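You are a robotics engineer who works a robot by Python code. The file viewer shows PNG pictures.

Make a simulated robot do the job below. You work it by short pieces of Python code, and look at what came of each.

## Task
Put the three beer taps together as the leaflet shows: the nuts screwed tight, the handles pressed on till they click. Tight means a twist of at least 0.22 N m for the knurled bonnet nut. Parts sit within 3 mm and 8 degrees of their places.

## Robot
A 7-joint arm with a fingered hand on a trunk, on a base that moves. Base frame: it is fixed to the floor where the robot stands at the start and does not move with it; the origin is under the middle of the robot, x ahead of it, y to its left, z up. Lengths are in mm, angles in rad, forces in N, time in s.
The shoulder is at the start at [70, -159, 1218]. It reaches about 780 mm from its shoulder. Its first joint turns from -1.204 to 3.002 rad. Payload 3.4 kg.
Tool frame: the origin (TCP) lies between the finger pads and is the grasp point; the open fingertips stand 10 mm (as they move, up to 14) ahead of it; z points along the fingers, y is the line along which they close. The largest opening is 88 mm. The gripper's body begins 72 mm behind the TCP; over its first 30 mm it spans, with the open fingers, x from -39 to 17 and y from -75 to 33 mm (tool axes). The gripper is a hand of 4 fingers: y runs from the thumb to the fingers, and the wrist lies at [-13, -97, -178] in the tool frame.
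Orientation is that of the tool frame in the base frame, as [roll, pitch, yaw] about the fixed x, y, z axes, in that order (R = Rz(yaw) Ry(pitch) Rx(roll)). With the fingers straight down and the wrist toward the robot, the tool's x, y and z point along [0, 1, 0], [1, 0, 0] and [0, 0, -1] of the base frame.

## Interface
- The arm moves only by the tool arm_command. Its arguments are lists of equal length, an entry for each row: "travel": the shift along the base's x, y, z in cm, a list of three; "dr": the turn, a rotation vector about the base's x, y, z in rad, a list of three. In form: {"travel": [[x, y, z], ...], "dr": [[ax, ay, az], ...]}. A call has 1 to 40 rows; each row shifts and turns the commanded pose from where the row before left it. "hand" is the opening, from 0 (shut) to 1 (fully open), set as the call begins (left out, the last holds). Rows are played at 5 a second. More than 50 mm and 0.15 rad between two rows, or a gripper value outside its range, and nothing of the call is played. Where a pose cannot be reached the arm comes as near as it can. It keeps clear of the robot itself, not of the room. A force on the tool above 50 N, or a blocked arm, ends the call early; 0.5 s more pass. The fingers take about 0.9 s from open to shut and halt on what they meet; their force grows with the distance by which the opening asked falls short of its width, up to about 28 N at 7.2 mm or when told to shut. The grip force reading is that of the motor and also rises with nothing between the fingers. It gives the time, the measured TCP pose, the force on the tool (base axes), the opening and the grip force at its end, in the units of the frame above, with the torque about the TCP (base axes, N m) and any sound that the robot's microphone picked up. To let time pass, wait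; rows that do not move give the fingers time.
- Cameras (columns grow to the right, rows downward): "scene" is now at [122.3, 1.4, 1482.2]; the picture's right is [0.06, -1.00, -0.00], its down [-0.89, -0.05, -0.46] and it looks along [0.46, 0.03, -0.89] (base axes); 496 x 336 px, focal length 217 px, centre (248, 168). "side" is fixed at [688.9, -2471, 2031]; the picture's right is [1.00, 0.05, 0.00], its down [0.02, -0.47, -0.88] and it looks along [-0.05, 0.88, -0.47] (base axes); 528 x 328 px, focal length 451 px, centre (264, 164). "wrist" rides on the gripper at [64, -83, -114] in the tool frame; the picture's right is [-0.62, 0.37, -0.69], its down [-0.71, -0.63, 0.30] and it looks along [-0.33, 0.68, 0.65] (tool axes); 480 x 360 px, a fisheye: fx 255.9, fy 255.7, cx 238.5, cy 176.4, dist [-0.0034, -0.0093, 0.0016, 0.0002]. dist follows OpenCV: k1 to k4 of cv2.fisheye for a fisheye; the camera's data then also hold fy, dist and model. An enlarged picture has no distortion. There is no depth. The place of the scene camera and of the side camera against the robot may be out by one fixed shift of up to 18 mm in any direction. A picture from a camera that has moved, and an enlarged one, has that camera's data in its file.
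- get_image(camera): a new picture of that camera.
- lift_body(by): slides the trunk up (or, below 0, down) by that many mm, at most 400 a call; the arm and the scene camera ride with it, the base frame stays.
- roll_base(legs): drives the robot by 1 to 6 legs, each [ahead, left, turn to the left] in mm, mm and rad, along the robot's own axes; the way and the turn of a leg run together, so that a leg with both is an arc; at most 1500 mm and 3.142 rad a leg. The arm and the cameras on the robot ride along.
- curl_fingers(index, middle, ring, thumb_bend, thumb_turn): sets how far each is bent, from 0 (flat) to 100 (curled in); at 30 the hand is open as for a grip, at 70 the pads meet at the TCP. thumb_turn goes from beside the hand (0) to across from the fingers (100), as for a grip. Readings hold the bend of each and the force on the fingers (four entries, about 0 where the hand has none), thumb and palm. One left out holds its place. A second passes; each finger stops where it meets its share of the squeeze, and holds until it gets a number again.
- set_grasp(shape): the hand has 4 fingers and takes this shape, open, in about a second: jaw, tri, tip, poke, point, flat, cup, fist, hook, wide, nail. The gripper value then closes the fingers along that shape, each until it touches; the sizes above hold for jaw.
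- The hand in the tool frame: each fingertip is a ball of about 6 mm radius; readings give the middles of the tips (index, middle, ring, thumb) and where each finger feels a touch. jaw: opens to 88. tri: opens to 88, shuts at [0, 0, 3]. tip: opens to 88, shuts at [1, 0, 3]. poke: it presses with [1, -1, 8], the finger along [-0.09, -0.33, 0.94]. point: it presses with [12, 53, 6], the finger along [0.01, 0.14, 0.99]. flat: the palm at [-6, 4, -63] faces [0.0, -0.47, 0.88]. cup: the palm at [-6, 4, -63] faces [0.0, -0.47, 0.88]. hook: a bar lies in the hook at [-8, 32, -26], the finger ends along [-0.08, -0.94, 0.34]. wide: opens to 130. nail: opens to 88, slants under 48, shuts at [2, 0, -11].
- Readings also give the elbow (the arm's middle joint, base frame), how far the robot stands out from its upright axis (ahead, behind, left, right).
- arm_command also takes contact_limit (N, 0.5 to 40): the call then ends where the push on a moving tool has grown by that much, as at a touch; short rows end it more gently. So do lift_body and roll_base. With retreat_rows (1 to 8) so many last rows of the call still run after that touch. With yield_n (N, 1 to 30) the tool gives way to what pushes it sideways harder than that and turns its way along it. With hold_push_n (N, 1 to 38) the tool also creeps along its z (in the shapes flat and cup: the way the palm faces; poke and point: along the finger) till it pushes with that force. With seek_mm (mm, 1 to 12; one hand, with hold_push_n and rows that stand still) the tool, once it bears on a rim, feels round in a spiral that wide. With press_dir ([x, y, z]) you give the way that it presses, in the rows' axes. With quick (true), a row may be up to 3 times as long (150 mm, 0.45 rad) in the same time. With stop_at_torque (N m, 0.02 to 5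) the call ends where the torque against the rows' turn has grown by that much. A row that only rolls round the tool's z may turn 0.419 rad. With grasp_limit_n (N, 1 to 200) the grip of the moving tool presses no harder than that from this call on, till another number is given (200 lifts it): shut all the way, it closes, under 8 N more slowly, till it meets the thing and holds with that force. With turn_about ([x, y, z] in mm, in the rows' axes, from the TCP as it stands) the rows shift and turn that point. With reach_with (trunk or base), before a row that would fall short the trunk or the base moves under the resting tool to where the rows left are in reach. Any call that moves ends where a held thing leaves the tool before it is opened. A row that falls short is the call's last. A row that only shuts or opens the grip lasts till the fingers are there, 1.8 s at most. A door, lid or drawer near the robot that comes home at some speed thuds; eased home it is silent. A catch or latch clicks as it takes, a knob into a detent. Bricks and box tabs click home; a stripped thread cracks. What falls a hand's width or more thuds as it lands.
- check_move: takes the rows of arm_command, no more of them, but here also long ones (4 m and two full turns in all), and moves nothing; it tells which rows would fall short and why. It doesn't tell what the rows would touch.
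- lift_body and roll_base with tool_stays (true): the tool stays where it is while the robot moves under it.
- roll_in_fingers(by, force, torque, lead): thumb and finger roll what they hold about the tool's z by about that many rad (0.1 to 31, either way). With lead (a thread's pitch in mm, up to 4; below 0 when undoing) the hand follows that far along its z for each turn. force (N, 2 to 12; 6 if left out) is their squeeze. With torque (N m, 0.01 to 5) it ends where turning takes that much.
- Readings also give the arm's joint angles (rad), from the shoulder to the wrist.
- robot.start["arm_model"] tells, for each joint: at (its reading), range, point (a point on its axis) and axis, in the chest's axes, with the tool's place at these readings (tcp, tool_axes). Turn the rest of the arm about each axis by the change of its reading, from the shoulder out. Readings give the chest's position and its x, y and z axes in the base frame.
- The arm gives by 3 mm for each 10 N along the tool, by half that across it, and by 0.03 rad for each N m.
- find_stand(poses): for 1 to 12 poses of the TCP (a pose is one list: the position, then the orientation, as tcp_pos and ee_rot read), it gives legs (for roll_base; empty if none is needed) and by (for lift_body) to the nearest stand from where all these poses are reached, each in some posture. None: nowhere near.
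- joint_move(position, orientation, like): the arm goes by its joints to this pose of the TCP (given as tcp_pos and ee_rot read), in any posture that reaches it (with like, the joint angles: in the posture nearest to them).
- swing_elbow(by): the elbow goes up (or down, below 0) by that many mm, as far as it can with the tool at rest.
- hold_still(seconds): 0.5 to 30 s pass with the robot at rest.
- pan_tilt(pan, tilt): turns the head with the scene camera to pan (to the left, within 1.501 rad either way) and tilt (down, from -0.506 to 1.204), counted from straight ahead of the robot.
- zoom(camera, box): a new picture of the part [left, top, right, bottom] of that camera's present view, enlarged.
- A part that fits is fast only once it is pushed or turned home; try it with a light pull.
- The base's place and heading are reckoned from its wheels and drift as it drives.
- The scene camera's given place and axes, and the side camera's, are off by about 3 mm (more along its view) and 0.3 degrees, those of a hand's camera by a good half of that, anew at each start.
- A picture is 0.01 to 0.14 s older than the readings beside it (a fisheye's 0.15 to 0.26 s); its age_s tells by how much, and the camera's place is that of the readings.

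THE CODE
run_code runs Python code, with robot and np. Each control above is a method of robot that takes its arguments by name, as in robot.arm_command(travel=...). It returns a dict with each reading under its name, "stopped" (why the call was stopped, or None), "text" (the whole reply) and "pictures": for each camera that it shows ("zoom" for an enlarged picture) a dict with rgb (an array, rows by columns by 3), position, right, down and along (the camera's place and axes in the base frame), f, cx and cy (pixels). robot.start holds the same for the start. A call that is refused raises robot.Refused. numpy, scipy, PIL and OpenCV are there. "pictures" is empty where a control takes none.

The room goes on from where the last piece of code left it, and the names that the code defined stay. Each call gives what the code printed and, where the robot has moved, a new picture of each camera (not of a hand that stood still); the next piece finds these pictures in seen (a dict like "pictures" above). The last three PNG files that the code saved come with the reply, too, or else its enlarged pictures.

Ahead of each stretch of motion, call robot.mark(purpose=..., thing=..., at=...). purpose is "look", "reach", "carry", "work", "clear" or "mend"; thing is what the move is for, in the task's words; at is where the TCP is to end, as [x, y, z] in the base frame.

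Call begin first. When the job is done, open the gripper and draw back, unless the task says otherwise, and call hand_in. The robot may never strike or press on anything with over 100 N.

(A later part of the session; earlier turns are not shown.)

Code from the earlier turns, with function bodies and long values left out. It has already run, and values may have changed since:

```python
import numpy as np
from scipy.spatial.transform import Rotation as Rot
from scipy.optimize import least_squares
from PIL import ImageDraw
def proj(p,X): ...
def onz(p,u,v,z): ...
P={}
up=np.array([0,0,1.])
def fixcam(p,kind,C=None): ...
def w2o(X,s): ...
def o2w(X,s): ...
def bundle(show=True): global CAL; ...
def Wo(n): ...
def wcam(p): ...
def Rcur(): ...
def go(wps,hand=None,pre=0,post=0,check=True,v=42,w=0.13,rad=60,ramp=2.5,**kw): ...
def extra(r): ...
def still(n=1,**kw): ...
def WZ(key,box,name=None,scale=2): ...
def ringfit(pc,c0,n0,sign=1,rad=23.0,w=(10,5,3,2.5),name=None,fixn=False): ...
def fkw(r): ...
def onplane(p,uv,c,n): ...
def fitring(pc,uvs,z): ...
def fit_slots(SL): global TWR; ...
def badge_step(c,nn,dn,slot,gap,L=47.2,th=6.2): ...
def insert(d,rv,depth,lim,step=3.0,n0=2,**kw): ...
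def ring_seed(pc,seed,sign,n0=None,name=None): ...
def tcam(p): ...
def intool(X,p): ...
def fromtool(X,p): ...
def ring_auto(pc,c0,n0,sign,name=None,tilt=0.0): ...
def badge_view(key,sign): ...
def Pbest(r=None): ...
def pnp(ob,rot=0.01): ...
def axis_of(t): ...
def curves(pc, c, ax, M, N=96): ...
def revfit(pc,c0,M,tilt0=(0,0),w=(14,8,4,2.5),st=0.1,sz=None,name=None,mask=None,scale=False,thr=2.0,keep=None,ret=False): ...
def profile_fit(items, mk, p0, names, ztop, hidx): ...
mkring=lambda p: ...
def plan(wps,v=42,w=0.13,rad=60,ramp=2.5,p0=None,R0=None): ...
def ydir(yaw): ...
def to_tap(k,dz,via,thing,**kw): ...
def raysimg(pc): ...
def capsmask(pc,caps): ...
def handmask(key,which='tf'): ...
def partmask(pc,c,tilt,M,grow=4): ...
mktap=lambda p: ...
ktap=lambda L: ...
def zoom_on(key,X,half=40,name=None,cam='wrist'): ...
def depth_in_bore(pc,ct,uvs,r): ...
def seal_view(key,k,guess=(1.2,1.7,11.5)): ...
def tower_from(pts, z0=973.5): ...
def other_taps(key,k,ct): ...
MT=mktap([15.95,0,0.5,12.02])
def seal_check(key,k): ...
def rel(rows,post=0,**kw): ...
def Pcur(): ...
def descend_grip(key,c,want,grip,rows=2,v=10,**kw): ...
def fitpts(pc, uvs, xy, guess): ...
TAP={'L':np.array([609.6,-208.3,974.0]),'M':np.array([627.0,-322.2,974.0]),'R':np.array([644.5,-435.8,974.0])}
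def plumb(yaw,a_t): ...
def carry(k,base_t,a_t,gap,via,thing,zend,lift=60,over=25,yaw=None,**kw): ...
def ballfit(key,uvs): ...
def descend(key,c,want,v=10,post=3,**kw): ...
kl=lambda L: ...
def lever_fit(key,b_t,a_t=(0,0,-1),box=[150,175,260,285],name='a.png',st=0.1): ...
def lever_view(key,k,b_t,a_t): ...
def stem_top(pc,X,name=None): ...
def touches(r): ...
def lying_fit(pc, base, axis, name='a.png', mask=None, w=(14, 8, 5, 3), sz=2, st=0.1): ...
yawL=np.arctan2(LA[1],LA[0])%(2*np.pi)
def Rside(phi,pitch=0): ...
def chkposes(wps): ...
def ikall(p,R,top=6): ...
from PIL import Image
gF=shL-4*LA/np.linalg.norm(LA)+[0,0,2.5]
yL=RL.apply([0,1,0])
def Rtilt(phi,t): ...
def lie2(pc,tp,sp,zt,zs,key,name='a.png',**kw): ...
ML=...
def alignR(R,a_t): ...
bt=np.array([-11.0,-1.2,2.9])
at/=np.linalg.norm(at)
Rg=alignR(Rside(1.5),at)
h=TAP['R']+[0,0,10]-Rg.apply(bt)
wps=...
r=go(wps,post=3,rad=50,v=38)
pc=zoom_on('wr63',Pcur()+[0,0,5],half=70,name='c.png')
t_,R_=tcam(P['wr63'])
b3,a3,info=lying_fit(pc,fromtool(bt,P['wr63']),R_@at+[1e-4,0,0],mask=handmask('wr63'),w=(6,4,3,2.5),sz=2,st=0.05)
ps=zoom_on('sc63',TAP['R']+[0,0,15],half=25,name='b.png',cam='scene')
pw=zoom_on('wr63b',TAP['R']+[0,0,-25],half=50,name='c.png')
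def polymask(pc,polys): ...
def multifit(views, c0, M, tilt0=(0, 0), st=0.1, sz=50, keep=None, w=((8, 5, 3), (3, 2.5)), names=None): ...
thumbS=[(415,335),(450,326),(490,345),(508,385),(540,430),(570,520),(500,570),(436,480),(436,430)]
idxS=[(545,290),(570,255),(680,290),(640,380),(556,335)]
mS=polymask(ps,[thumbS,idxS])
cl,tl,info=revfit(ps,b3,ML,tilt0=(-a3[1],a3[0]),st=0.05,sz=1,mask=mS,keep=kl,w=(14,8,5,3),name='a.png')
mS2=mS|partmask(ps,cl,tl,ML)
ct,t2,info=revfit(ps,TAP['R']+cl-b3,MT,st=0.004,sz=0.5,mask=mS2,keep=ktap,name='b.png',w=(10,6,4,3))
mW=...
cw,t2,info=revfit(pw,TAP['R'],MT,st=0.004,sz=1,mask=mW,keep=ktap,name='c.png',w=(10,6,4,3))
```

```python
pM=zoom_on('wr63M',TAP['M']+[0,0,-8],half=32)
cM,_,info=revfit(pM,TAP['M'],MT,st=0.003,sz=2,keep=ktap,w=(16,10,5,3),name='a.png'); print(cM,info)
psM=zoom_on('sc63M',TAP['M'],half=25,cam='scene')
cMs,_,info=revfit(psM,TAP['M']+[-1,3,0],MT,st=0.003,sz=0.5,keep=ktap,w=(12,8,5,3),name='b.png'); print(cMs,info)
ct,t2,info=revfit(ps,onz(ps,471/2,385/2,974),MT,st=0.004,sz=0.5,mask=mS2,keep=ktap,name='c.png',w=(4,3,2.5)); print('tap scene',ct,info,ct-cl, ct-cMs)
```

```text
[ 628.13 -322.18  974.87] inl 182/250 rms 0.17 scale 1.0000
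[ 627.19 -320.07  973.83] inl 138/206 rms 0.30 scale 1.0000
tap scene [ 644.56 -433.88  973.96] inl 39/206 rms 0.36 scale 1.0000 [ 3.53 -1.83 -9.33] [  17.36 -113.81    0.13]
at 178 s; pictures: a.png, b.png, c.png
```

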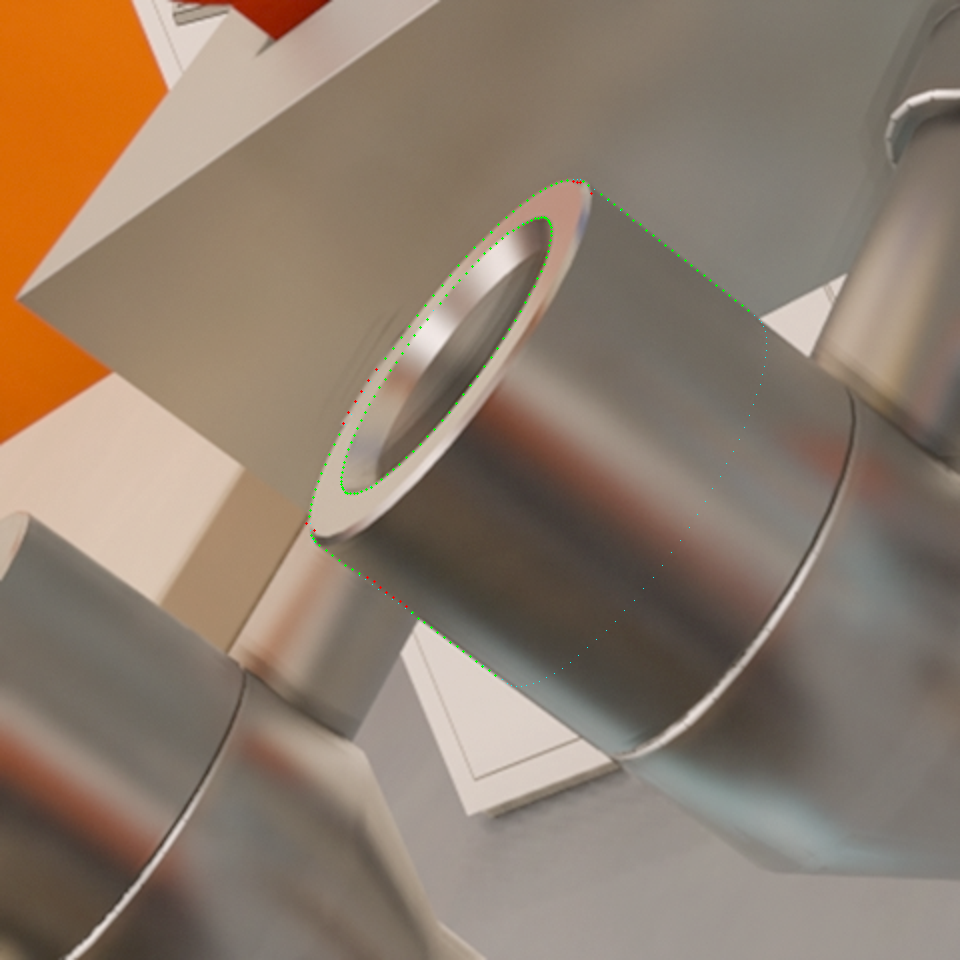

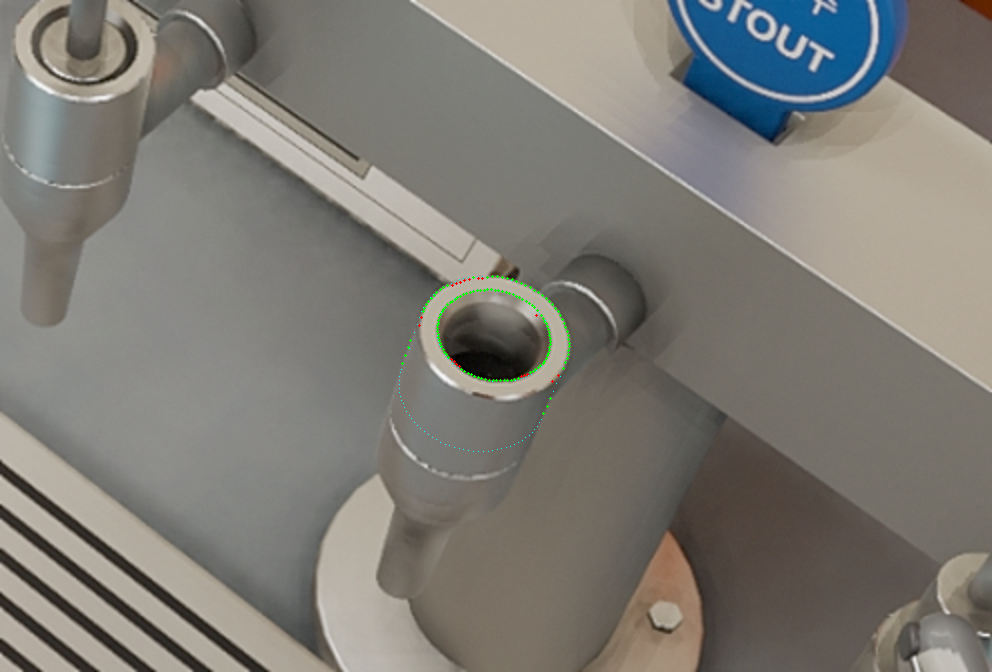

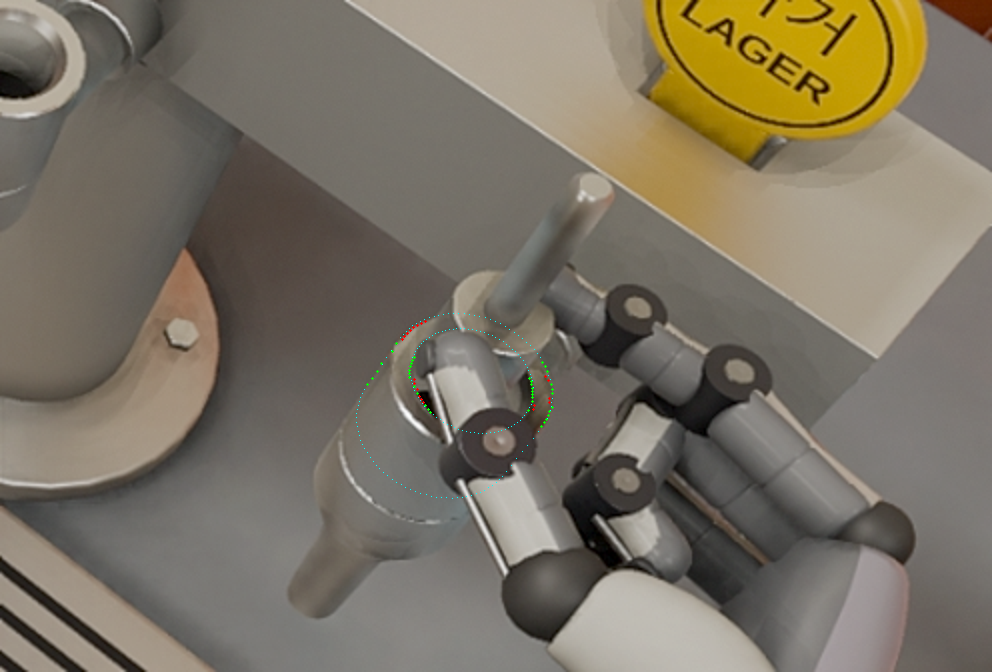

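```python
sh=cM-onz(psM,*proj(psM,cMs),cM[2]); print(sh)
ps2=dict(ps); ps2['position']=np.array(ps['position'])+sh
c,t,info=multifit([(pc,handmask('wr63'),1),(ps2,mS,1)],np.array([644.0,-433.8,981.7]),ML,tilt0=(-0.01,0.03),keep=kl,w=((4,3),(3,2.5)),names=['a.png','b.png']); print(c,axis_of(t).round(3).tolist(),info)
Rr=onz(ps2,*proj(ps,ct),cM[2]); print(Rr,Rr-c, intool(c,P['wr63']))
```

```text
[ 1.66 -1.7   0.  ]
[ 644.83 -433.28  981.66] [0.025, 0.011, 1.0] n [176, 173] rms 0.61
[ 645.55 -435.73  974.87] [ 0.72 -2.45 -6.8 ] [-12.62  -0.25   4.66]
at 178 s; pictures: a.png, b.png
```

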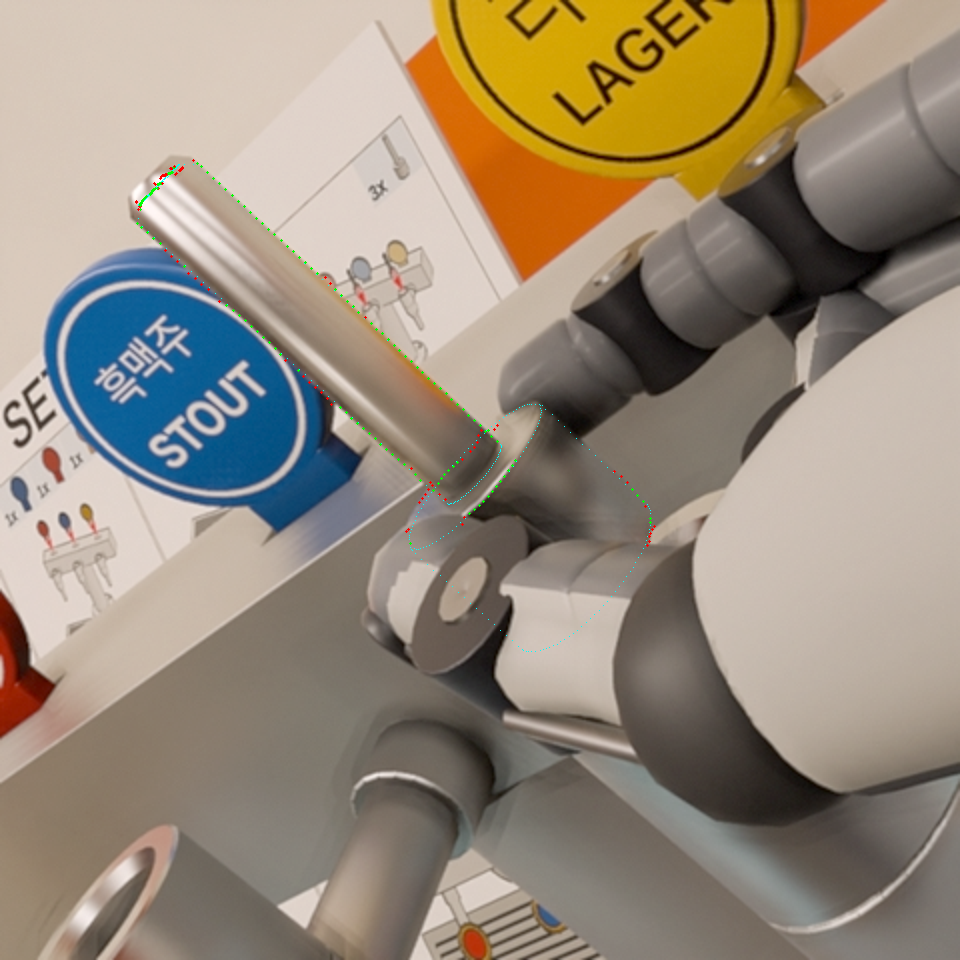

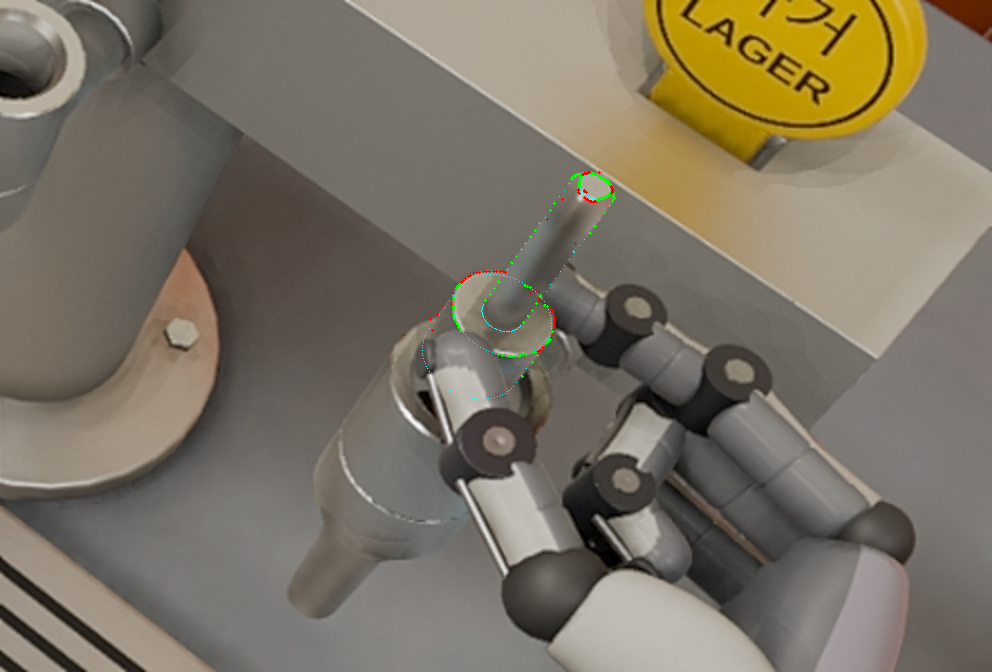

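```python
ML={'hulls': [[(9.1, 0.0), (9.6, 0.5), (9.6, 15.6), (9.2, 16.1)], [(4, 16.1), (4, 57.4), (2.8, 58.6)]], 'rings': [(9.4, 15.9, 'near'), (2.8, 58.6, 'all')]}
r=insert([0.6,-2.5,-3.0],[0.011,-0.025,0],9.0,2.0,step=2.3)
print(r['finger forces'])
ps=zoom_on('sc64',TAP['R']+[0,0,15],half=25,name='b.png',cam='scene')
pc=zoom_on('wr64',Pcur()+[0,0,5],half=70,name='c.png')
```

```text
t=179.9 tcp [ 645.4 -442.2  985.3] rot [0.258, -1.405, -1.893] F [-0.7  0.2 -0.7] T [0.   0.01 0.04] open 10.1 ff 5.1 stopped: stopped in row 6: the force on the tool changed by as much as was asked; the commanded pose now lies on the row's line, as far along as the tool got
   >> touch: [[0.1, 8.3, 4.5], -, -, [0.2, -11.0, 4.4]]
   >> joints allow a turn about the tool's z of: [1.571, -1.745]
   >> stopped in row 6: the force on the tool changed by as much as was asked; the commanded pose now lies on the row's line, as far along as the tool got
sank past the lead-in 5.8
[5.6, 0.1, 0.0, 0.0, 5.9, 0.0]
at 180 s; pictures: scene, wrist, side, b.png, c.png
```

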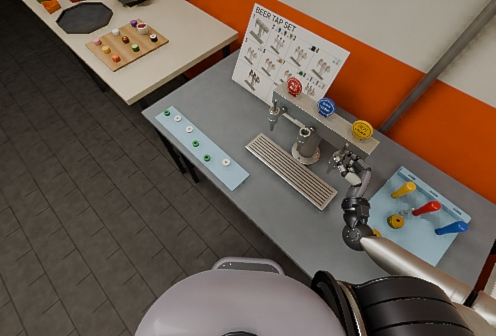

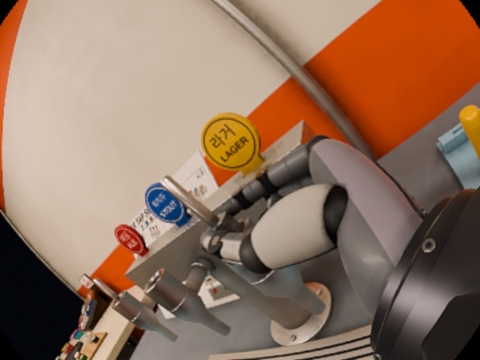

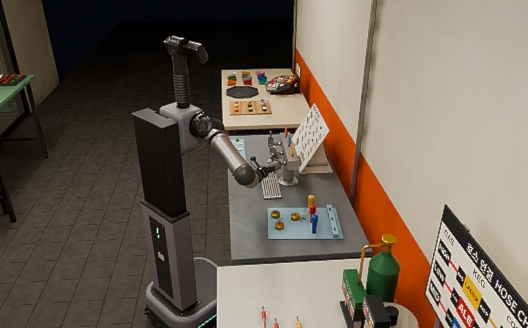

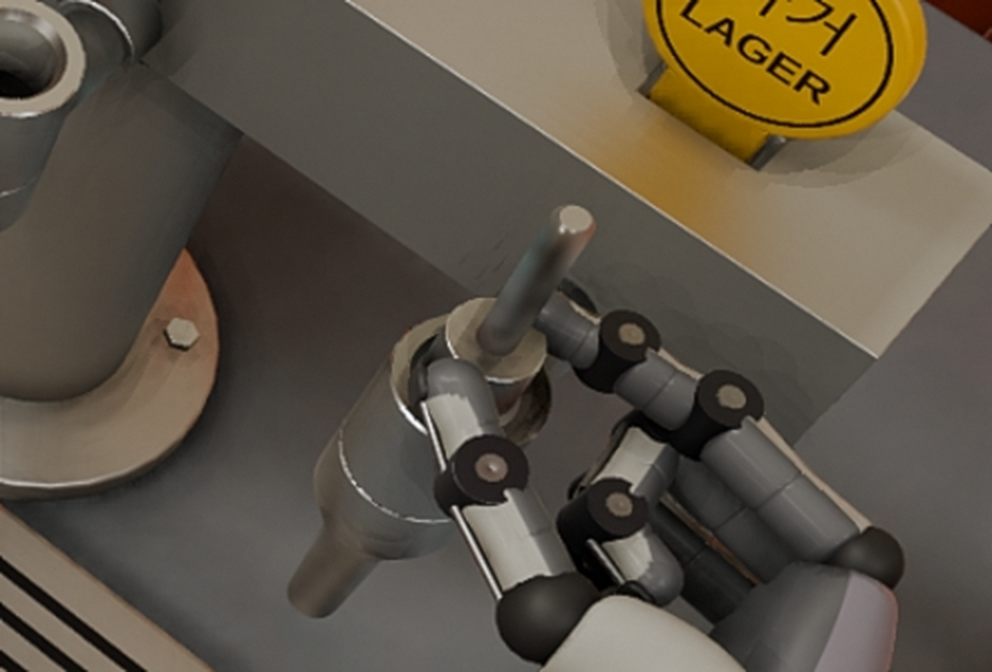

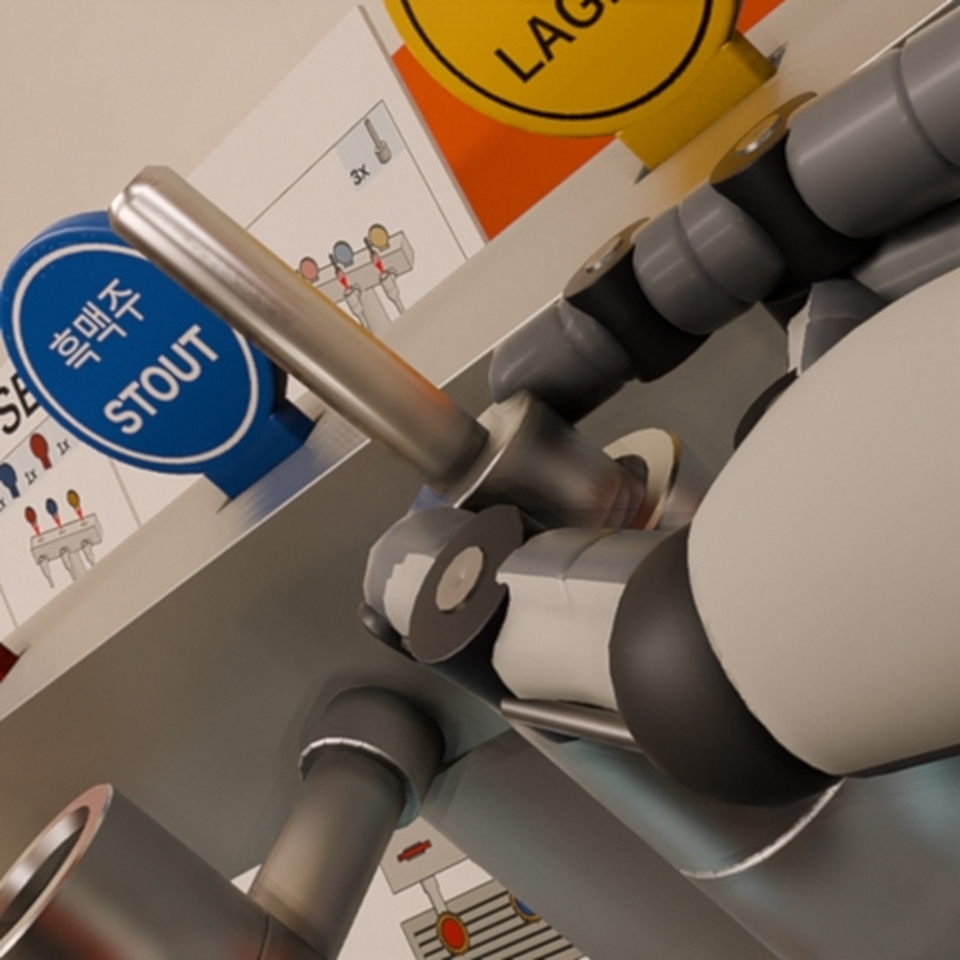

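```python
ps2=dict(ps); ps2['position']=np.array(ps['position'])+sh
mS=polymask(ps,[[(u-8,v+27) for u,v in thumbS],[(u-8,v+27) for u,v in idxS]])
c0=np.array([645.3,-435.8,973.0])
c,t,info=multifit([(pc,handmask('wr64'),1),(ps2,mS,1)],c0,ML,tilt0=(-0.02,-0.03),keep=kl,w=((12,8,5),(5,4),(3,2.5)),names=['a.png','b.png']); print(c,axis_of(t).round(3).tolist(),info)
t_,R_=tcam(P['wr64']); print(Rr-c, intool(c,P['wr64']),R_.T@axis_of(t))
```

```text
[ 647.75 -435.33  974.52] [-0.054, 0.019, 0.998] n [267, 227] rms 1.76
[-2.2  -0.4   0.35] [-13.04   1.07   5.6 ] [ 0.98 -0.01  0.17]
at 180 s; pictures: a.png, b.png
```

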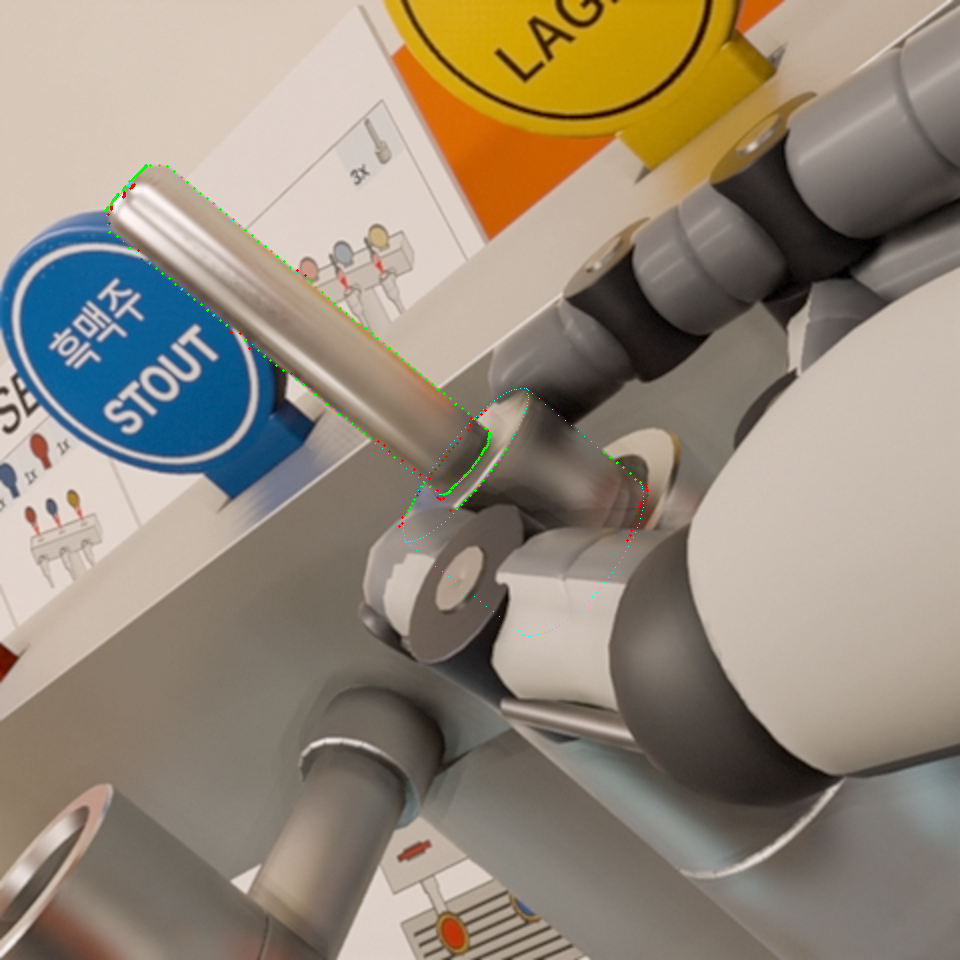

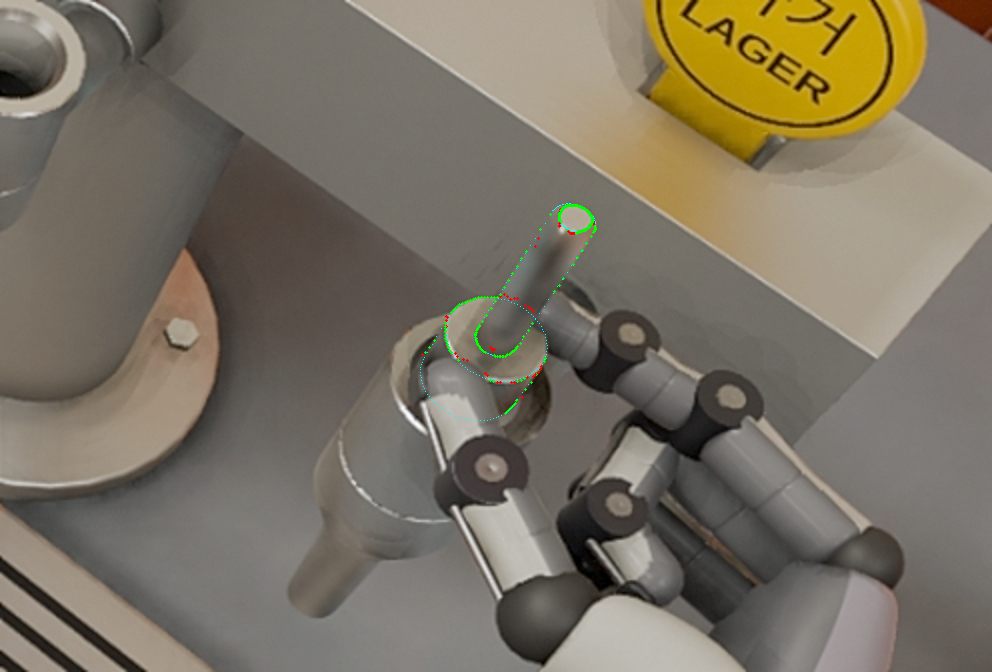

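```python
cw_,tw_,info=revfit(pc,c,ML,tilt0=t,st=0.03,sz=1,mask=handmask('wr64'),keep=kl,w=(5,3,2.5),name='a.png'); print('lever wrist',cw_,axis_of(tw_).round(3).tolist(),info)
mW=polymask(pc,[[(360,560),(420,505),(520,500),(530,530),(686,528),(700,480),(800,370),(960,260),(960,765),(835,780),(780,808),(690,785),(640,752),(500,718),(360,630)]])|partmask(pc,cw_,tw_,ML)
tw,_,info=revfit(pc,Rr,MT,st=0.003,sz=3,mask=mW,keep=ktap,name='b.png',w=(8,5,3,2.5)); print('tap wrist',tw,info,tw-cw_)
pM=zoom_on('wr64M',TAP['M']+[0,0,-8],half=32)
cM2,_,info=revfit(pM,cM,MT,st=0.003,sz=2,keep=ktap,w=(16,10,5,3)); print(cM2,info,cM2-cM)
cs_,ts_,info=revfit(ps2,c,ML,tilt0=t,st=0.03,sz=0.3,mask=mS,keep=kl,w=(5,3,2.5),name='c.png'); print('lever scene',cs_,axis_of(ts_).round(3).tolist(),info,Rr-cs_)
o=np.array(pc['position']); print((cw_-o)/np.linalg.norm(cw_-o))
```

```text
lever wrist [ 647.66 -435.45  974.5 ] [-0.039, 0.034, 0.999] inl 269/477 rms 0.34 scale 1.0000
tap wrist [ 645.98 -436.26  975.51] inl 30/239 rms 0.27 scale 1.0000 [-1.68 -0.81  1.  ]
[ 627.82 -323.79  975.34] inl 89/250 rms 0.31 scale 1.0000 [-0.31 -1.62  0.47]
lever scene [ 645.4  -435.41  974.56] [-0.038, 0.023, 0.999] inl 235/376 rms 0.34 scale 1.0000 [ 0.15 -0.31  0.31]
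[ 0.57  0.75 -0.34]
at 180 s; pictures: a.png, b.png, c.png
```

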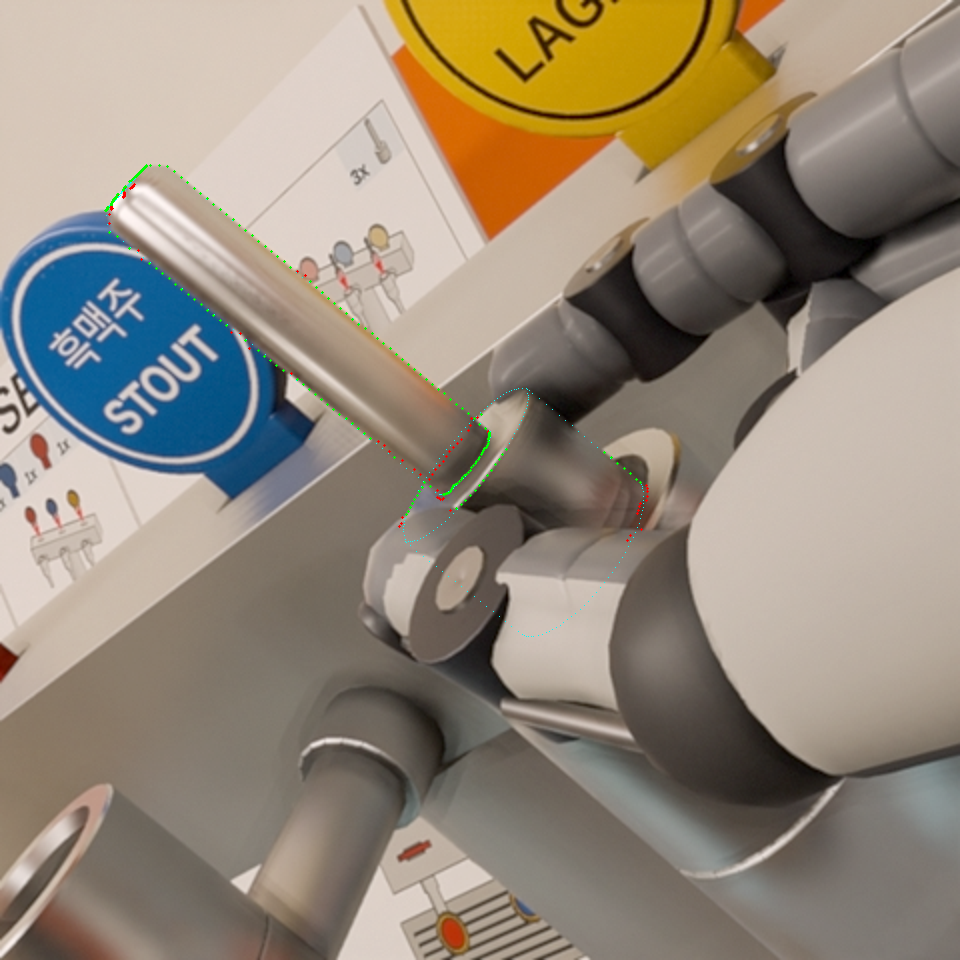

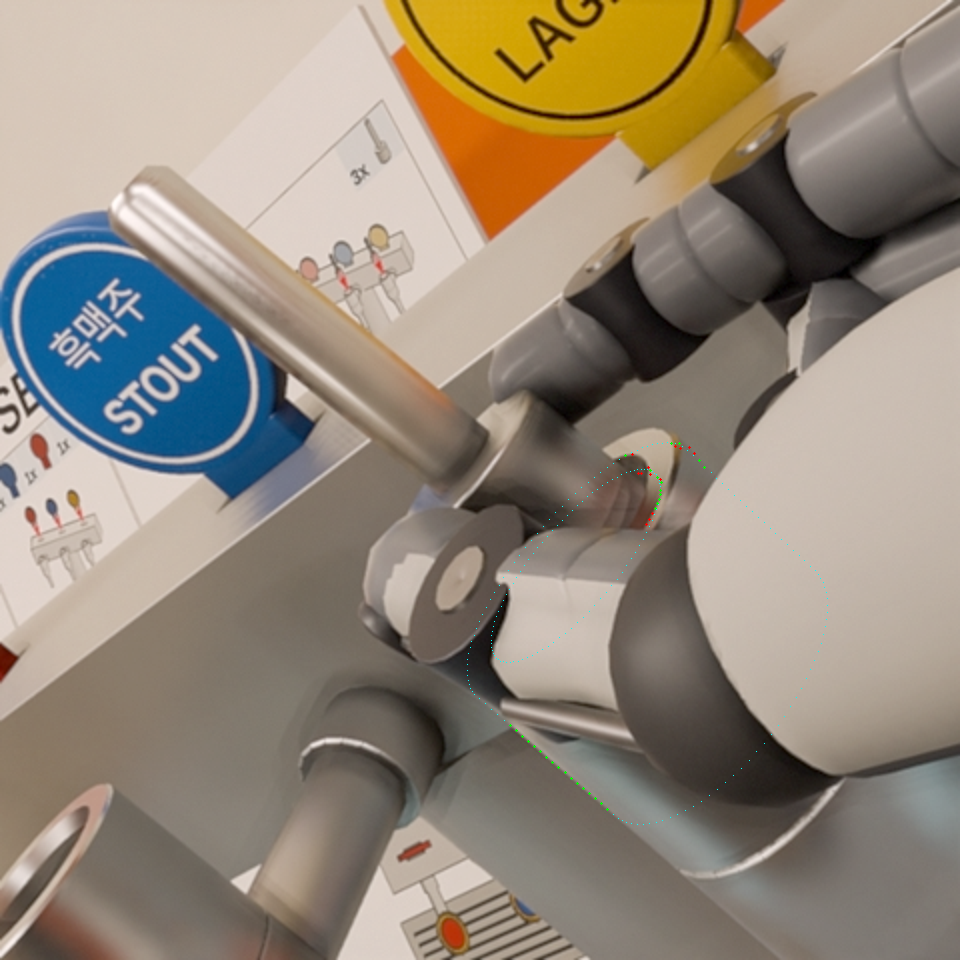

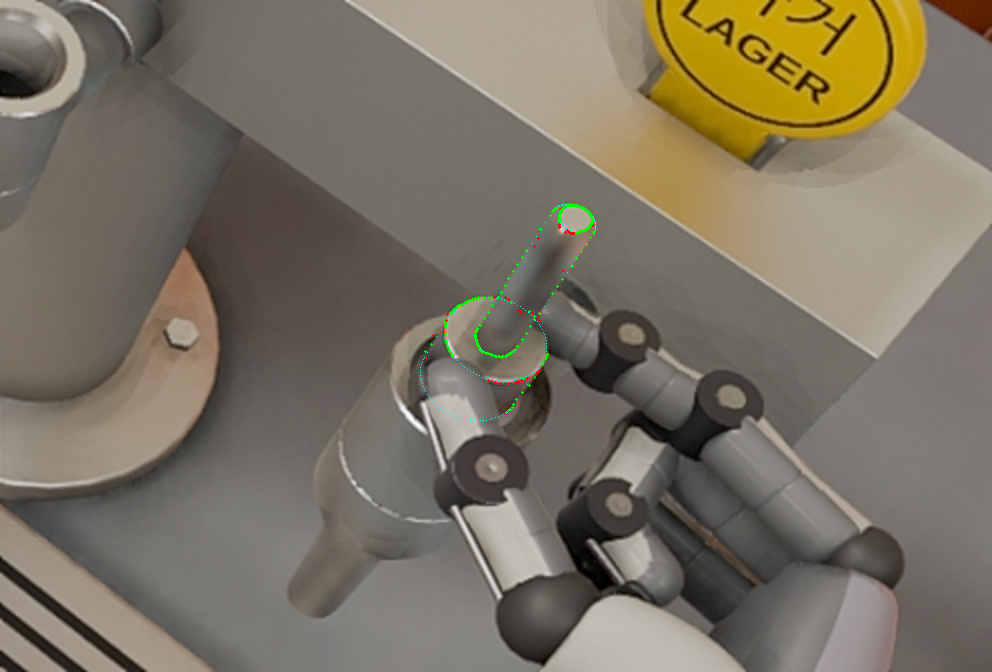

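```python
r=insert([-0.9,-0.9,0.0],[0.022,0.035,0],4.0,2.0,step=2.0)
r=still(2)
print(r['finger forces'])
ps=zoom_on('sc65',TAP['R']+[0,0,15],half=25,cam='scene'); ps2=dict(ps); ps2['position']=np.array(ps['position'])+sh
pc=zoom_on('wr65',Pcur()+[0,0,5],half=70,name='b.png')
cw_,tw_,info=revfit(pc,cw_+[-1.4,-.7,-2],ML,tilt0=(0,0),st=0.05,sz=1,mask=handmask('wr65'),keep=kl,w=(10,5,3,2.5),name='a.png'); print('lever wrist',cw_,axis_of(tw_).round(3).tolist(),info)
cs_,ts_,info=revfit(ps2,Rr+[0,0,-4],ML,tilt0=(0,0),st=0.05,sz=0.3,mask=mS,keep=kl,w=(8,5,3,2.5),name='c.png'); print('lever scene',cs_,axis_of(ts_).round(3).tolist(),info,Rr-cs_)
```

```text
t=181.2 tcp [ 645.8 -443.2  982.8] rot [0.053, -1.39, -1.691] F [-0.1  0.  -1.5] T [0.   0.   0.05] open 10.1 ff 4.9 stopped: None
   >> touch: [[0.5, 8.4, 4.4], -, -, [-0.2, -10.5, 4.4]]
   >> joints allow a turn about the tool's z of: [1.571, -1.745]
sank past the lead-in 2.5
 t=181.6 tcp [ 645.8 -443.1  982.8] rot [0.053, -1.39, -1.691] F [ 0.3  0.2 -0.7] T [-0.03  0.01  0.  ] open 10.1 ff 5.0 stopped: None
   >> mean force: [-0.06, 0.15, -0.58]
   >> touch: [[0.6, 8.0, 4.8], -, -, [-0.1, -11.5, 4.1]]
   >> joints allow a turn about the tool's z of: [1.571, -1.745]
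[5.6, 0.0, 0.0, 0.0, 5.7, 0.0]
lever wrist [ 647.9  -435.21  970.84] [-0.013, -0.038, 0.999] inl 262/478 rms 0.32 scale 1.0000
lever scene [ 645.38 -435.47  970.89] [-0.016, -0.019, 1.0] inl 213/376 rms 0.31 scale 1.0000 [ 0.17 -0.26  3.97]
at 182 s; pictures: scene, wrist, side, b.png, a.png, c.png
```

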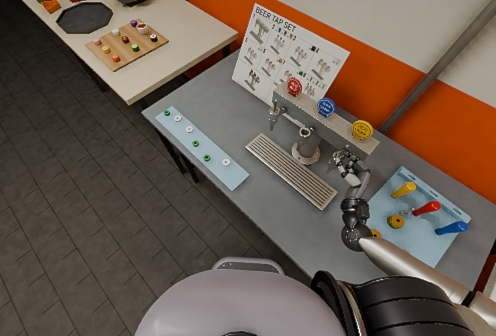

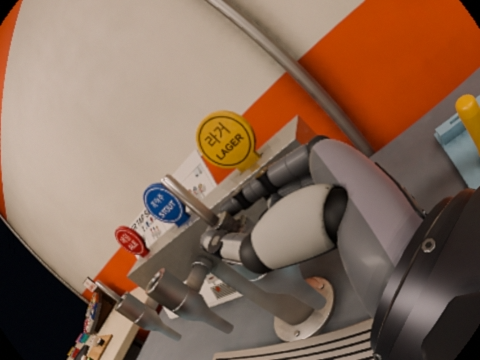

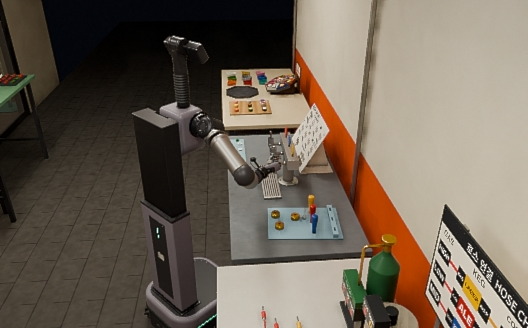

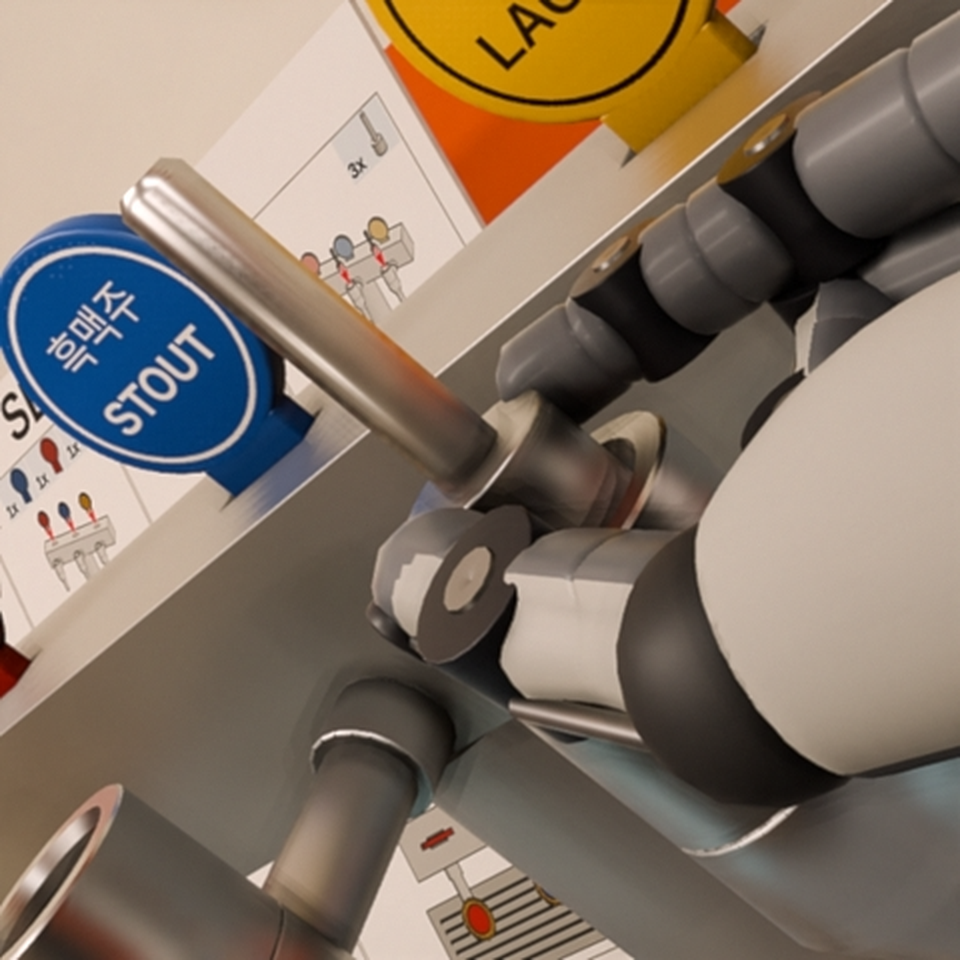

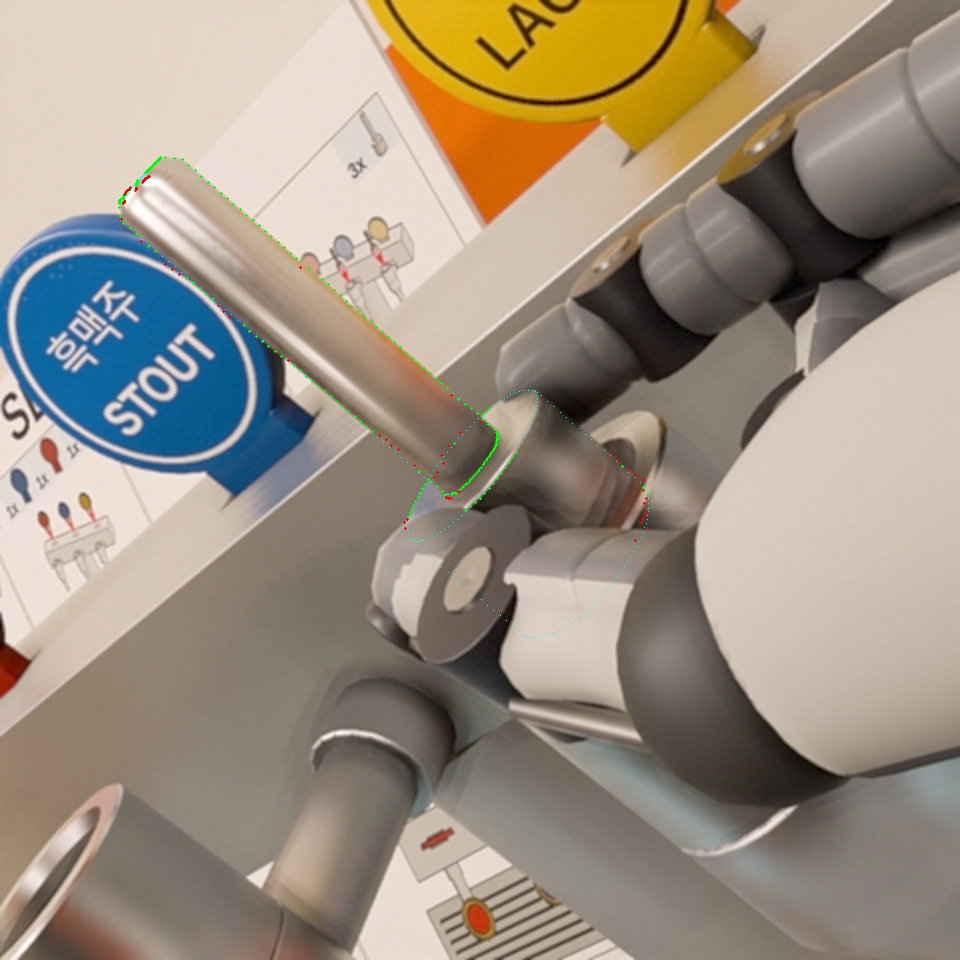

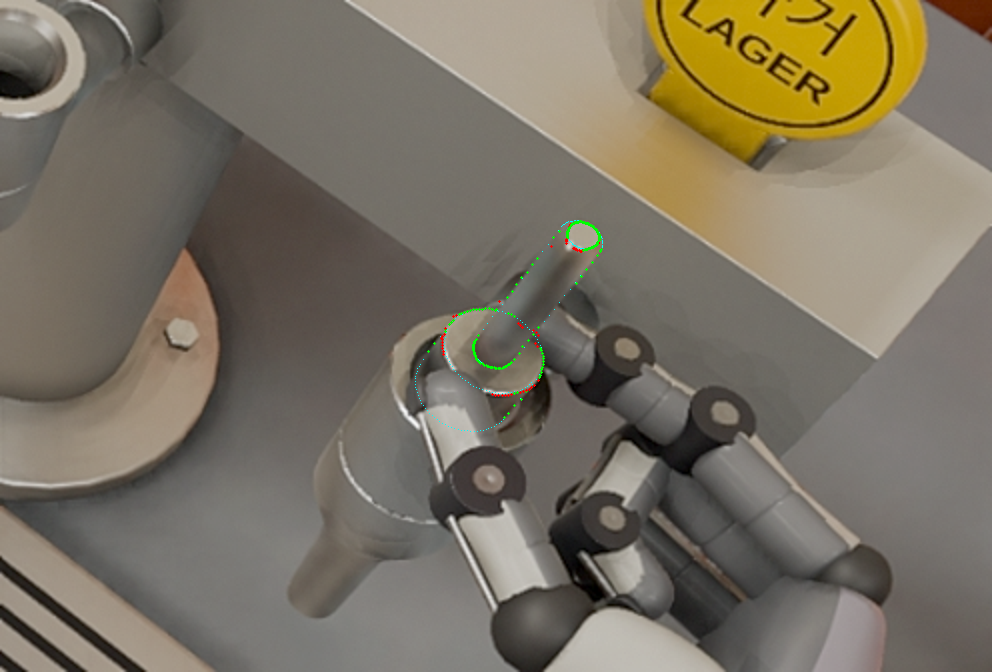

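```python
robot.mark(purpose='clear',thing='lever',at=[640,-490,1010])
r=still(3,hand=0.34)
ps=zoom_on('sc66',TAP['R']+[0,0,15],half=25,cam='scene',name='a.png')
pc=zoom_on('wr66',Pcur()+[0,0,5],half=70,name='b.png')
```

```text
t=183.4 tcp [ 645.7 -443.4  982.4] rot [0.053, -1.39, -1.691] F [-0.3 -0.2 -0.3] T [ 0.    0.   -0.01] open 29.6 ff 0.0 stopped: None
   >> mean force: [-0.12, 0.0, -0.07]
   >> joints allow a turn about the tool's z of: [1.571, -1.745]
at 183 s; pictures: scene, wrist, side, a.png, b.png
```

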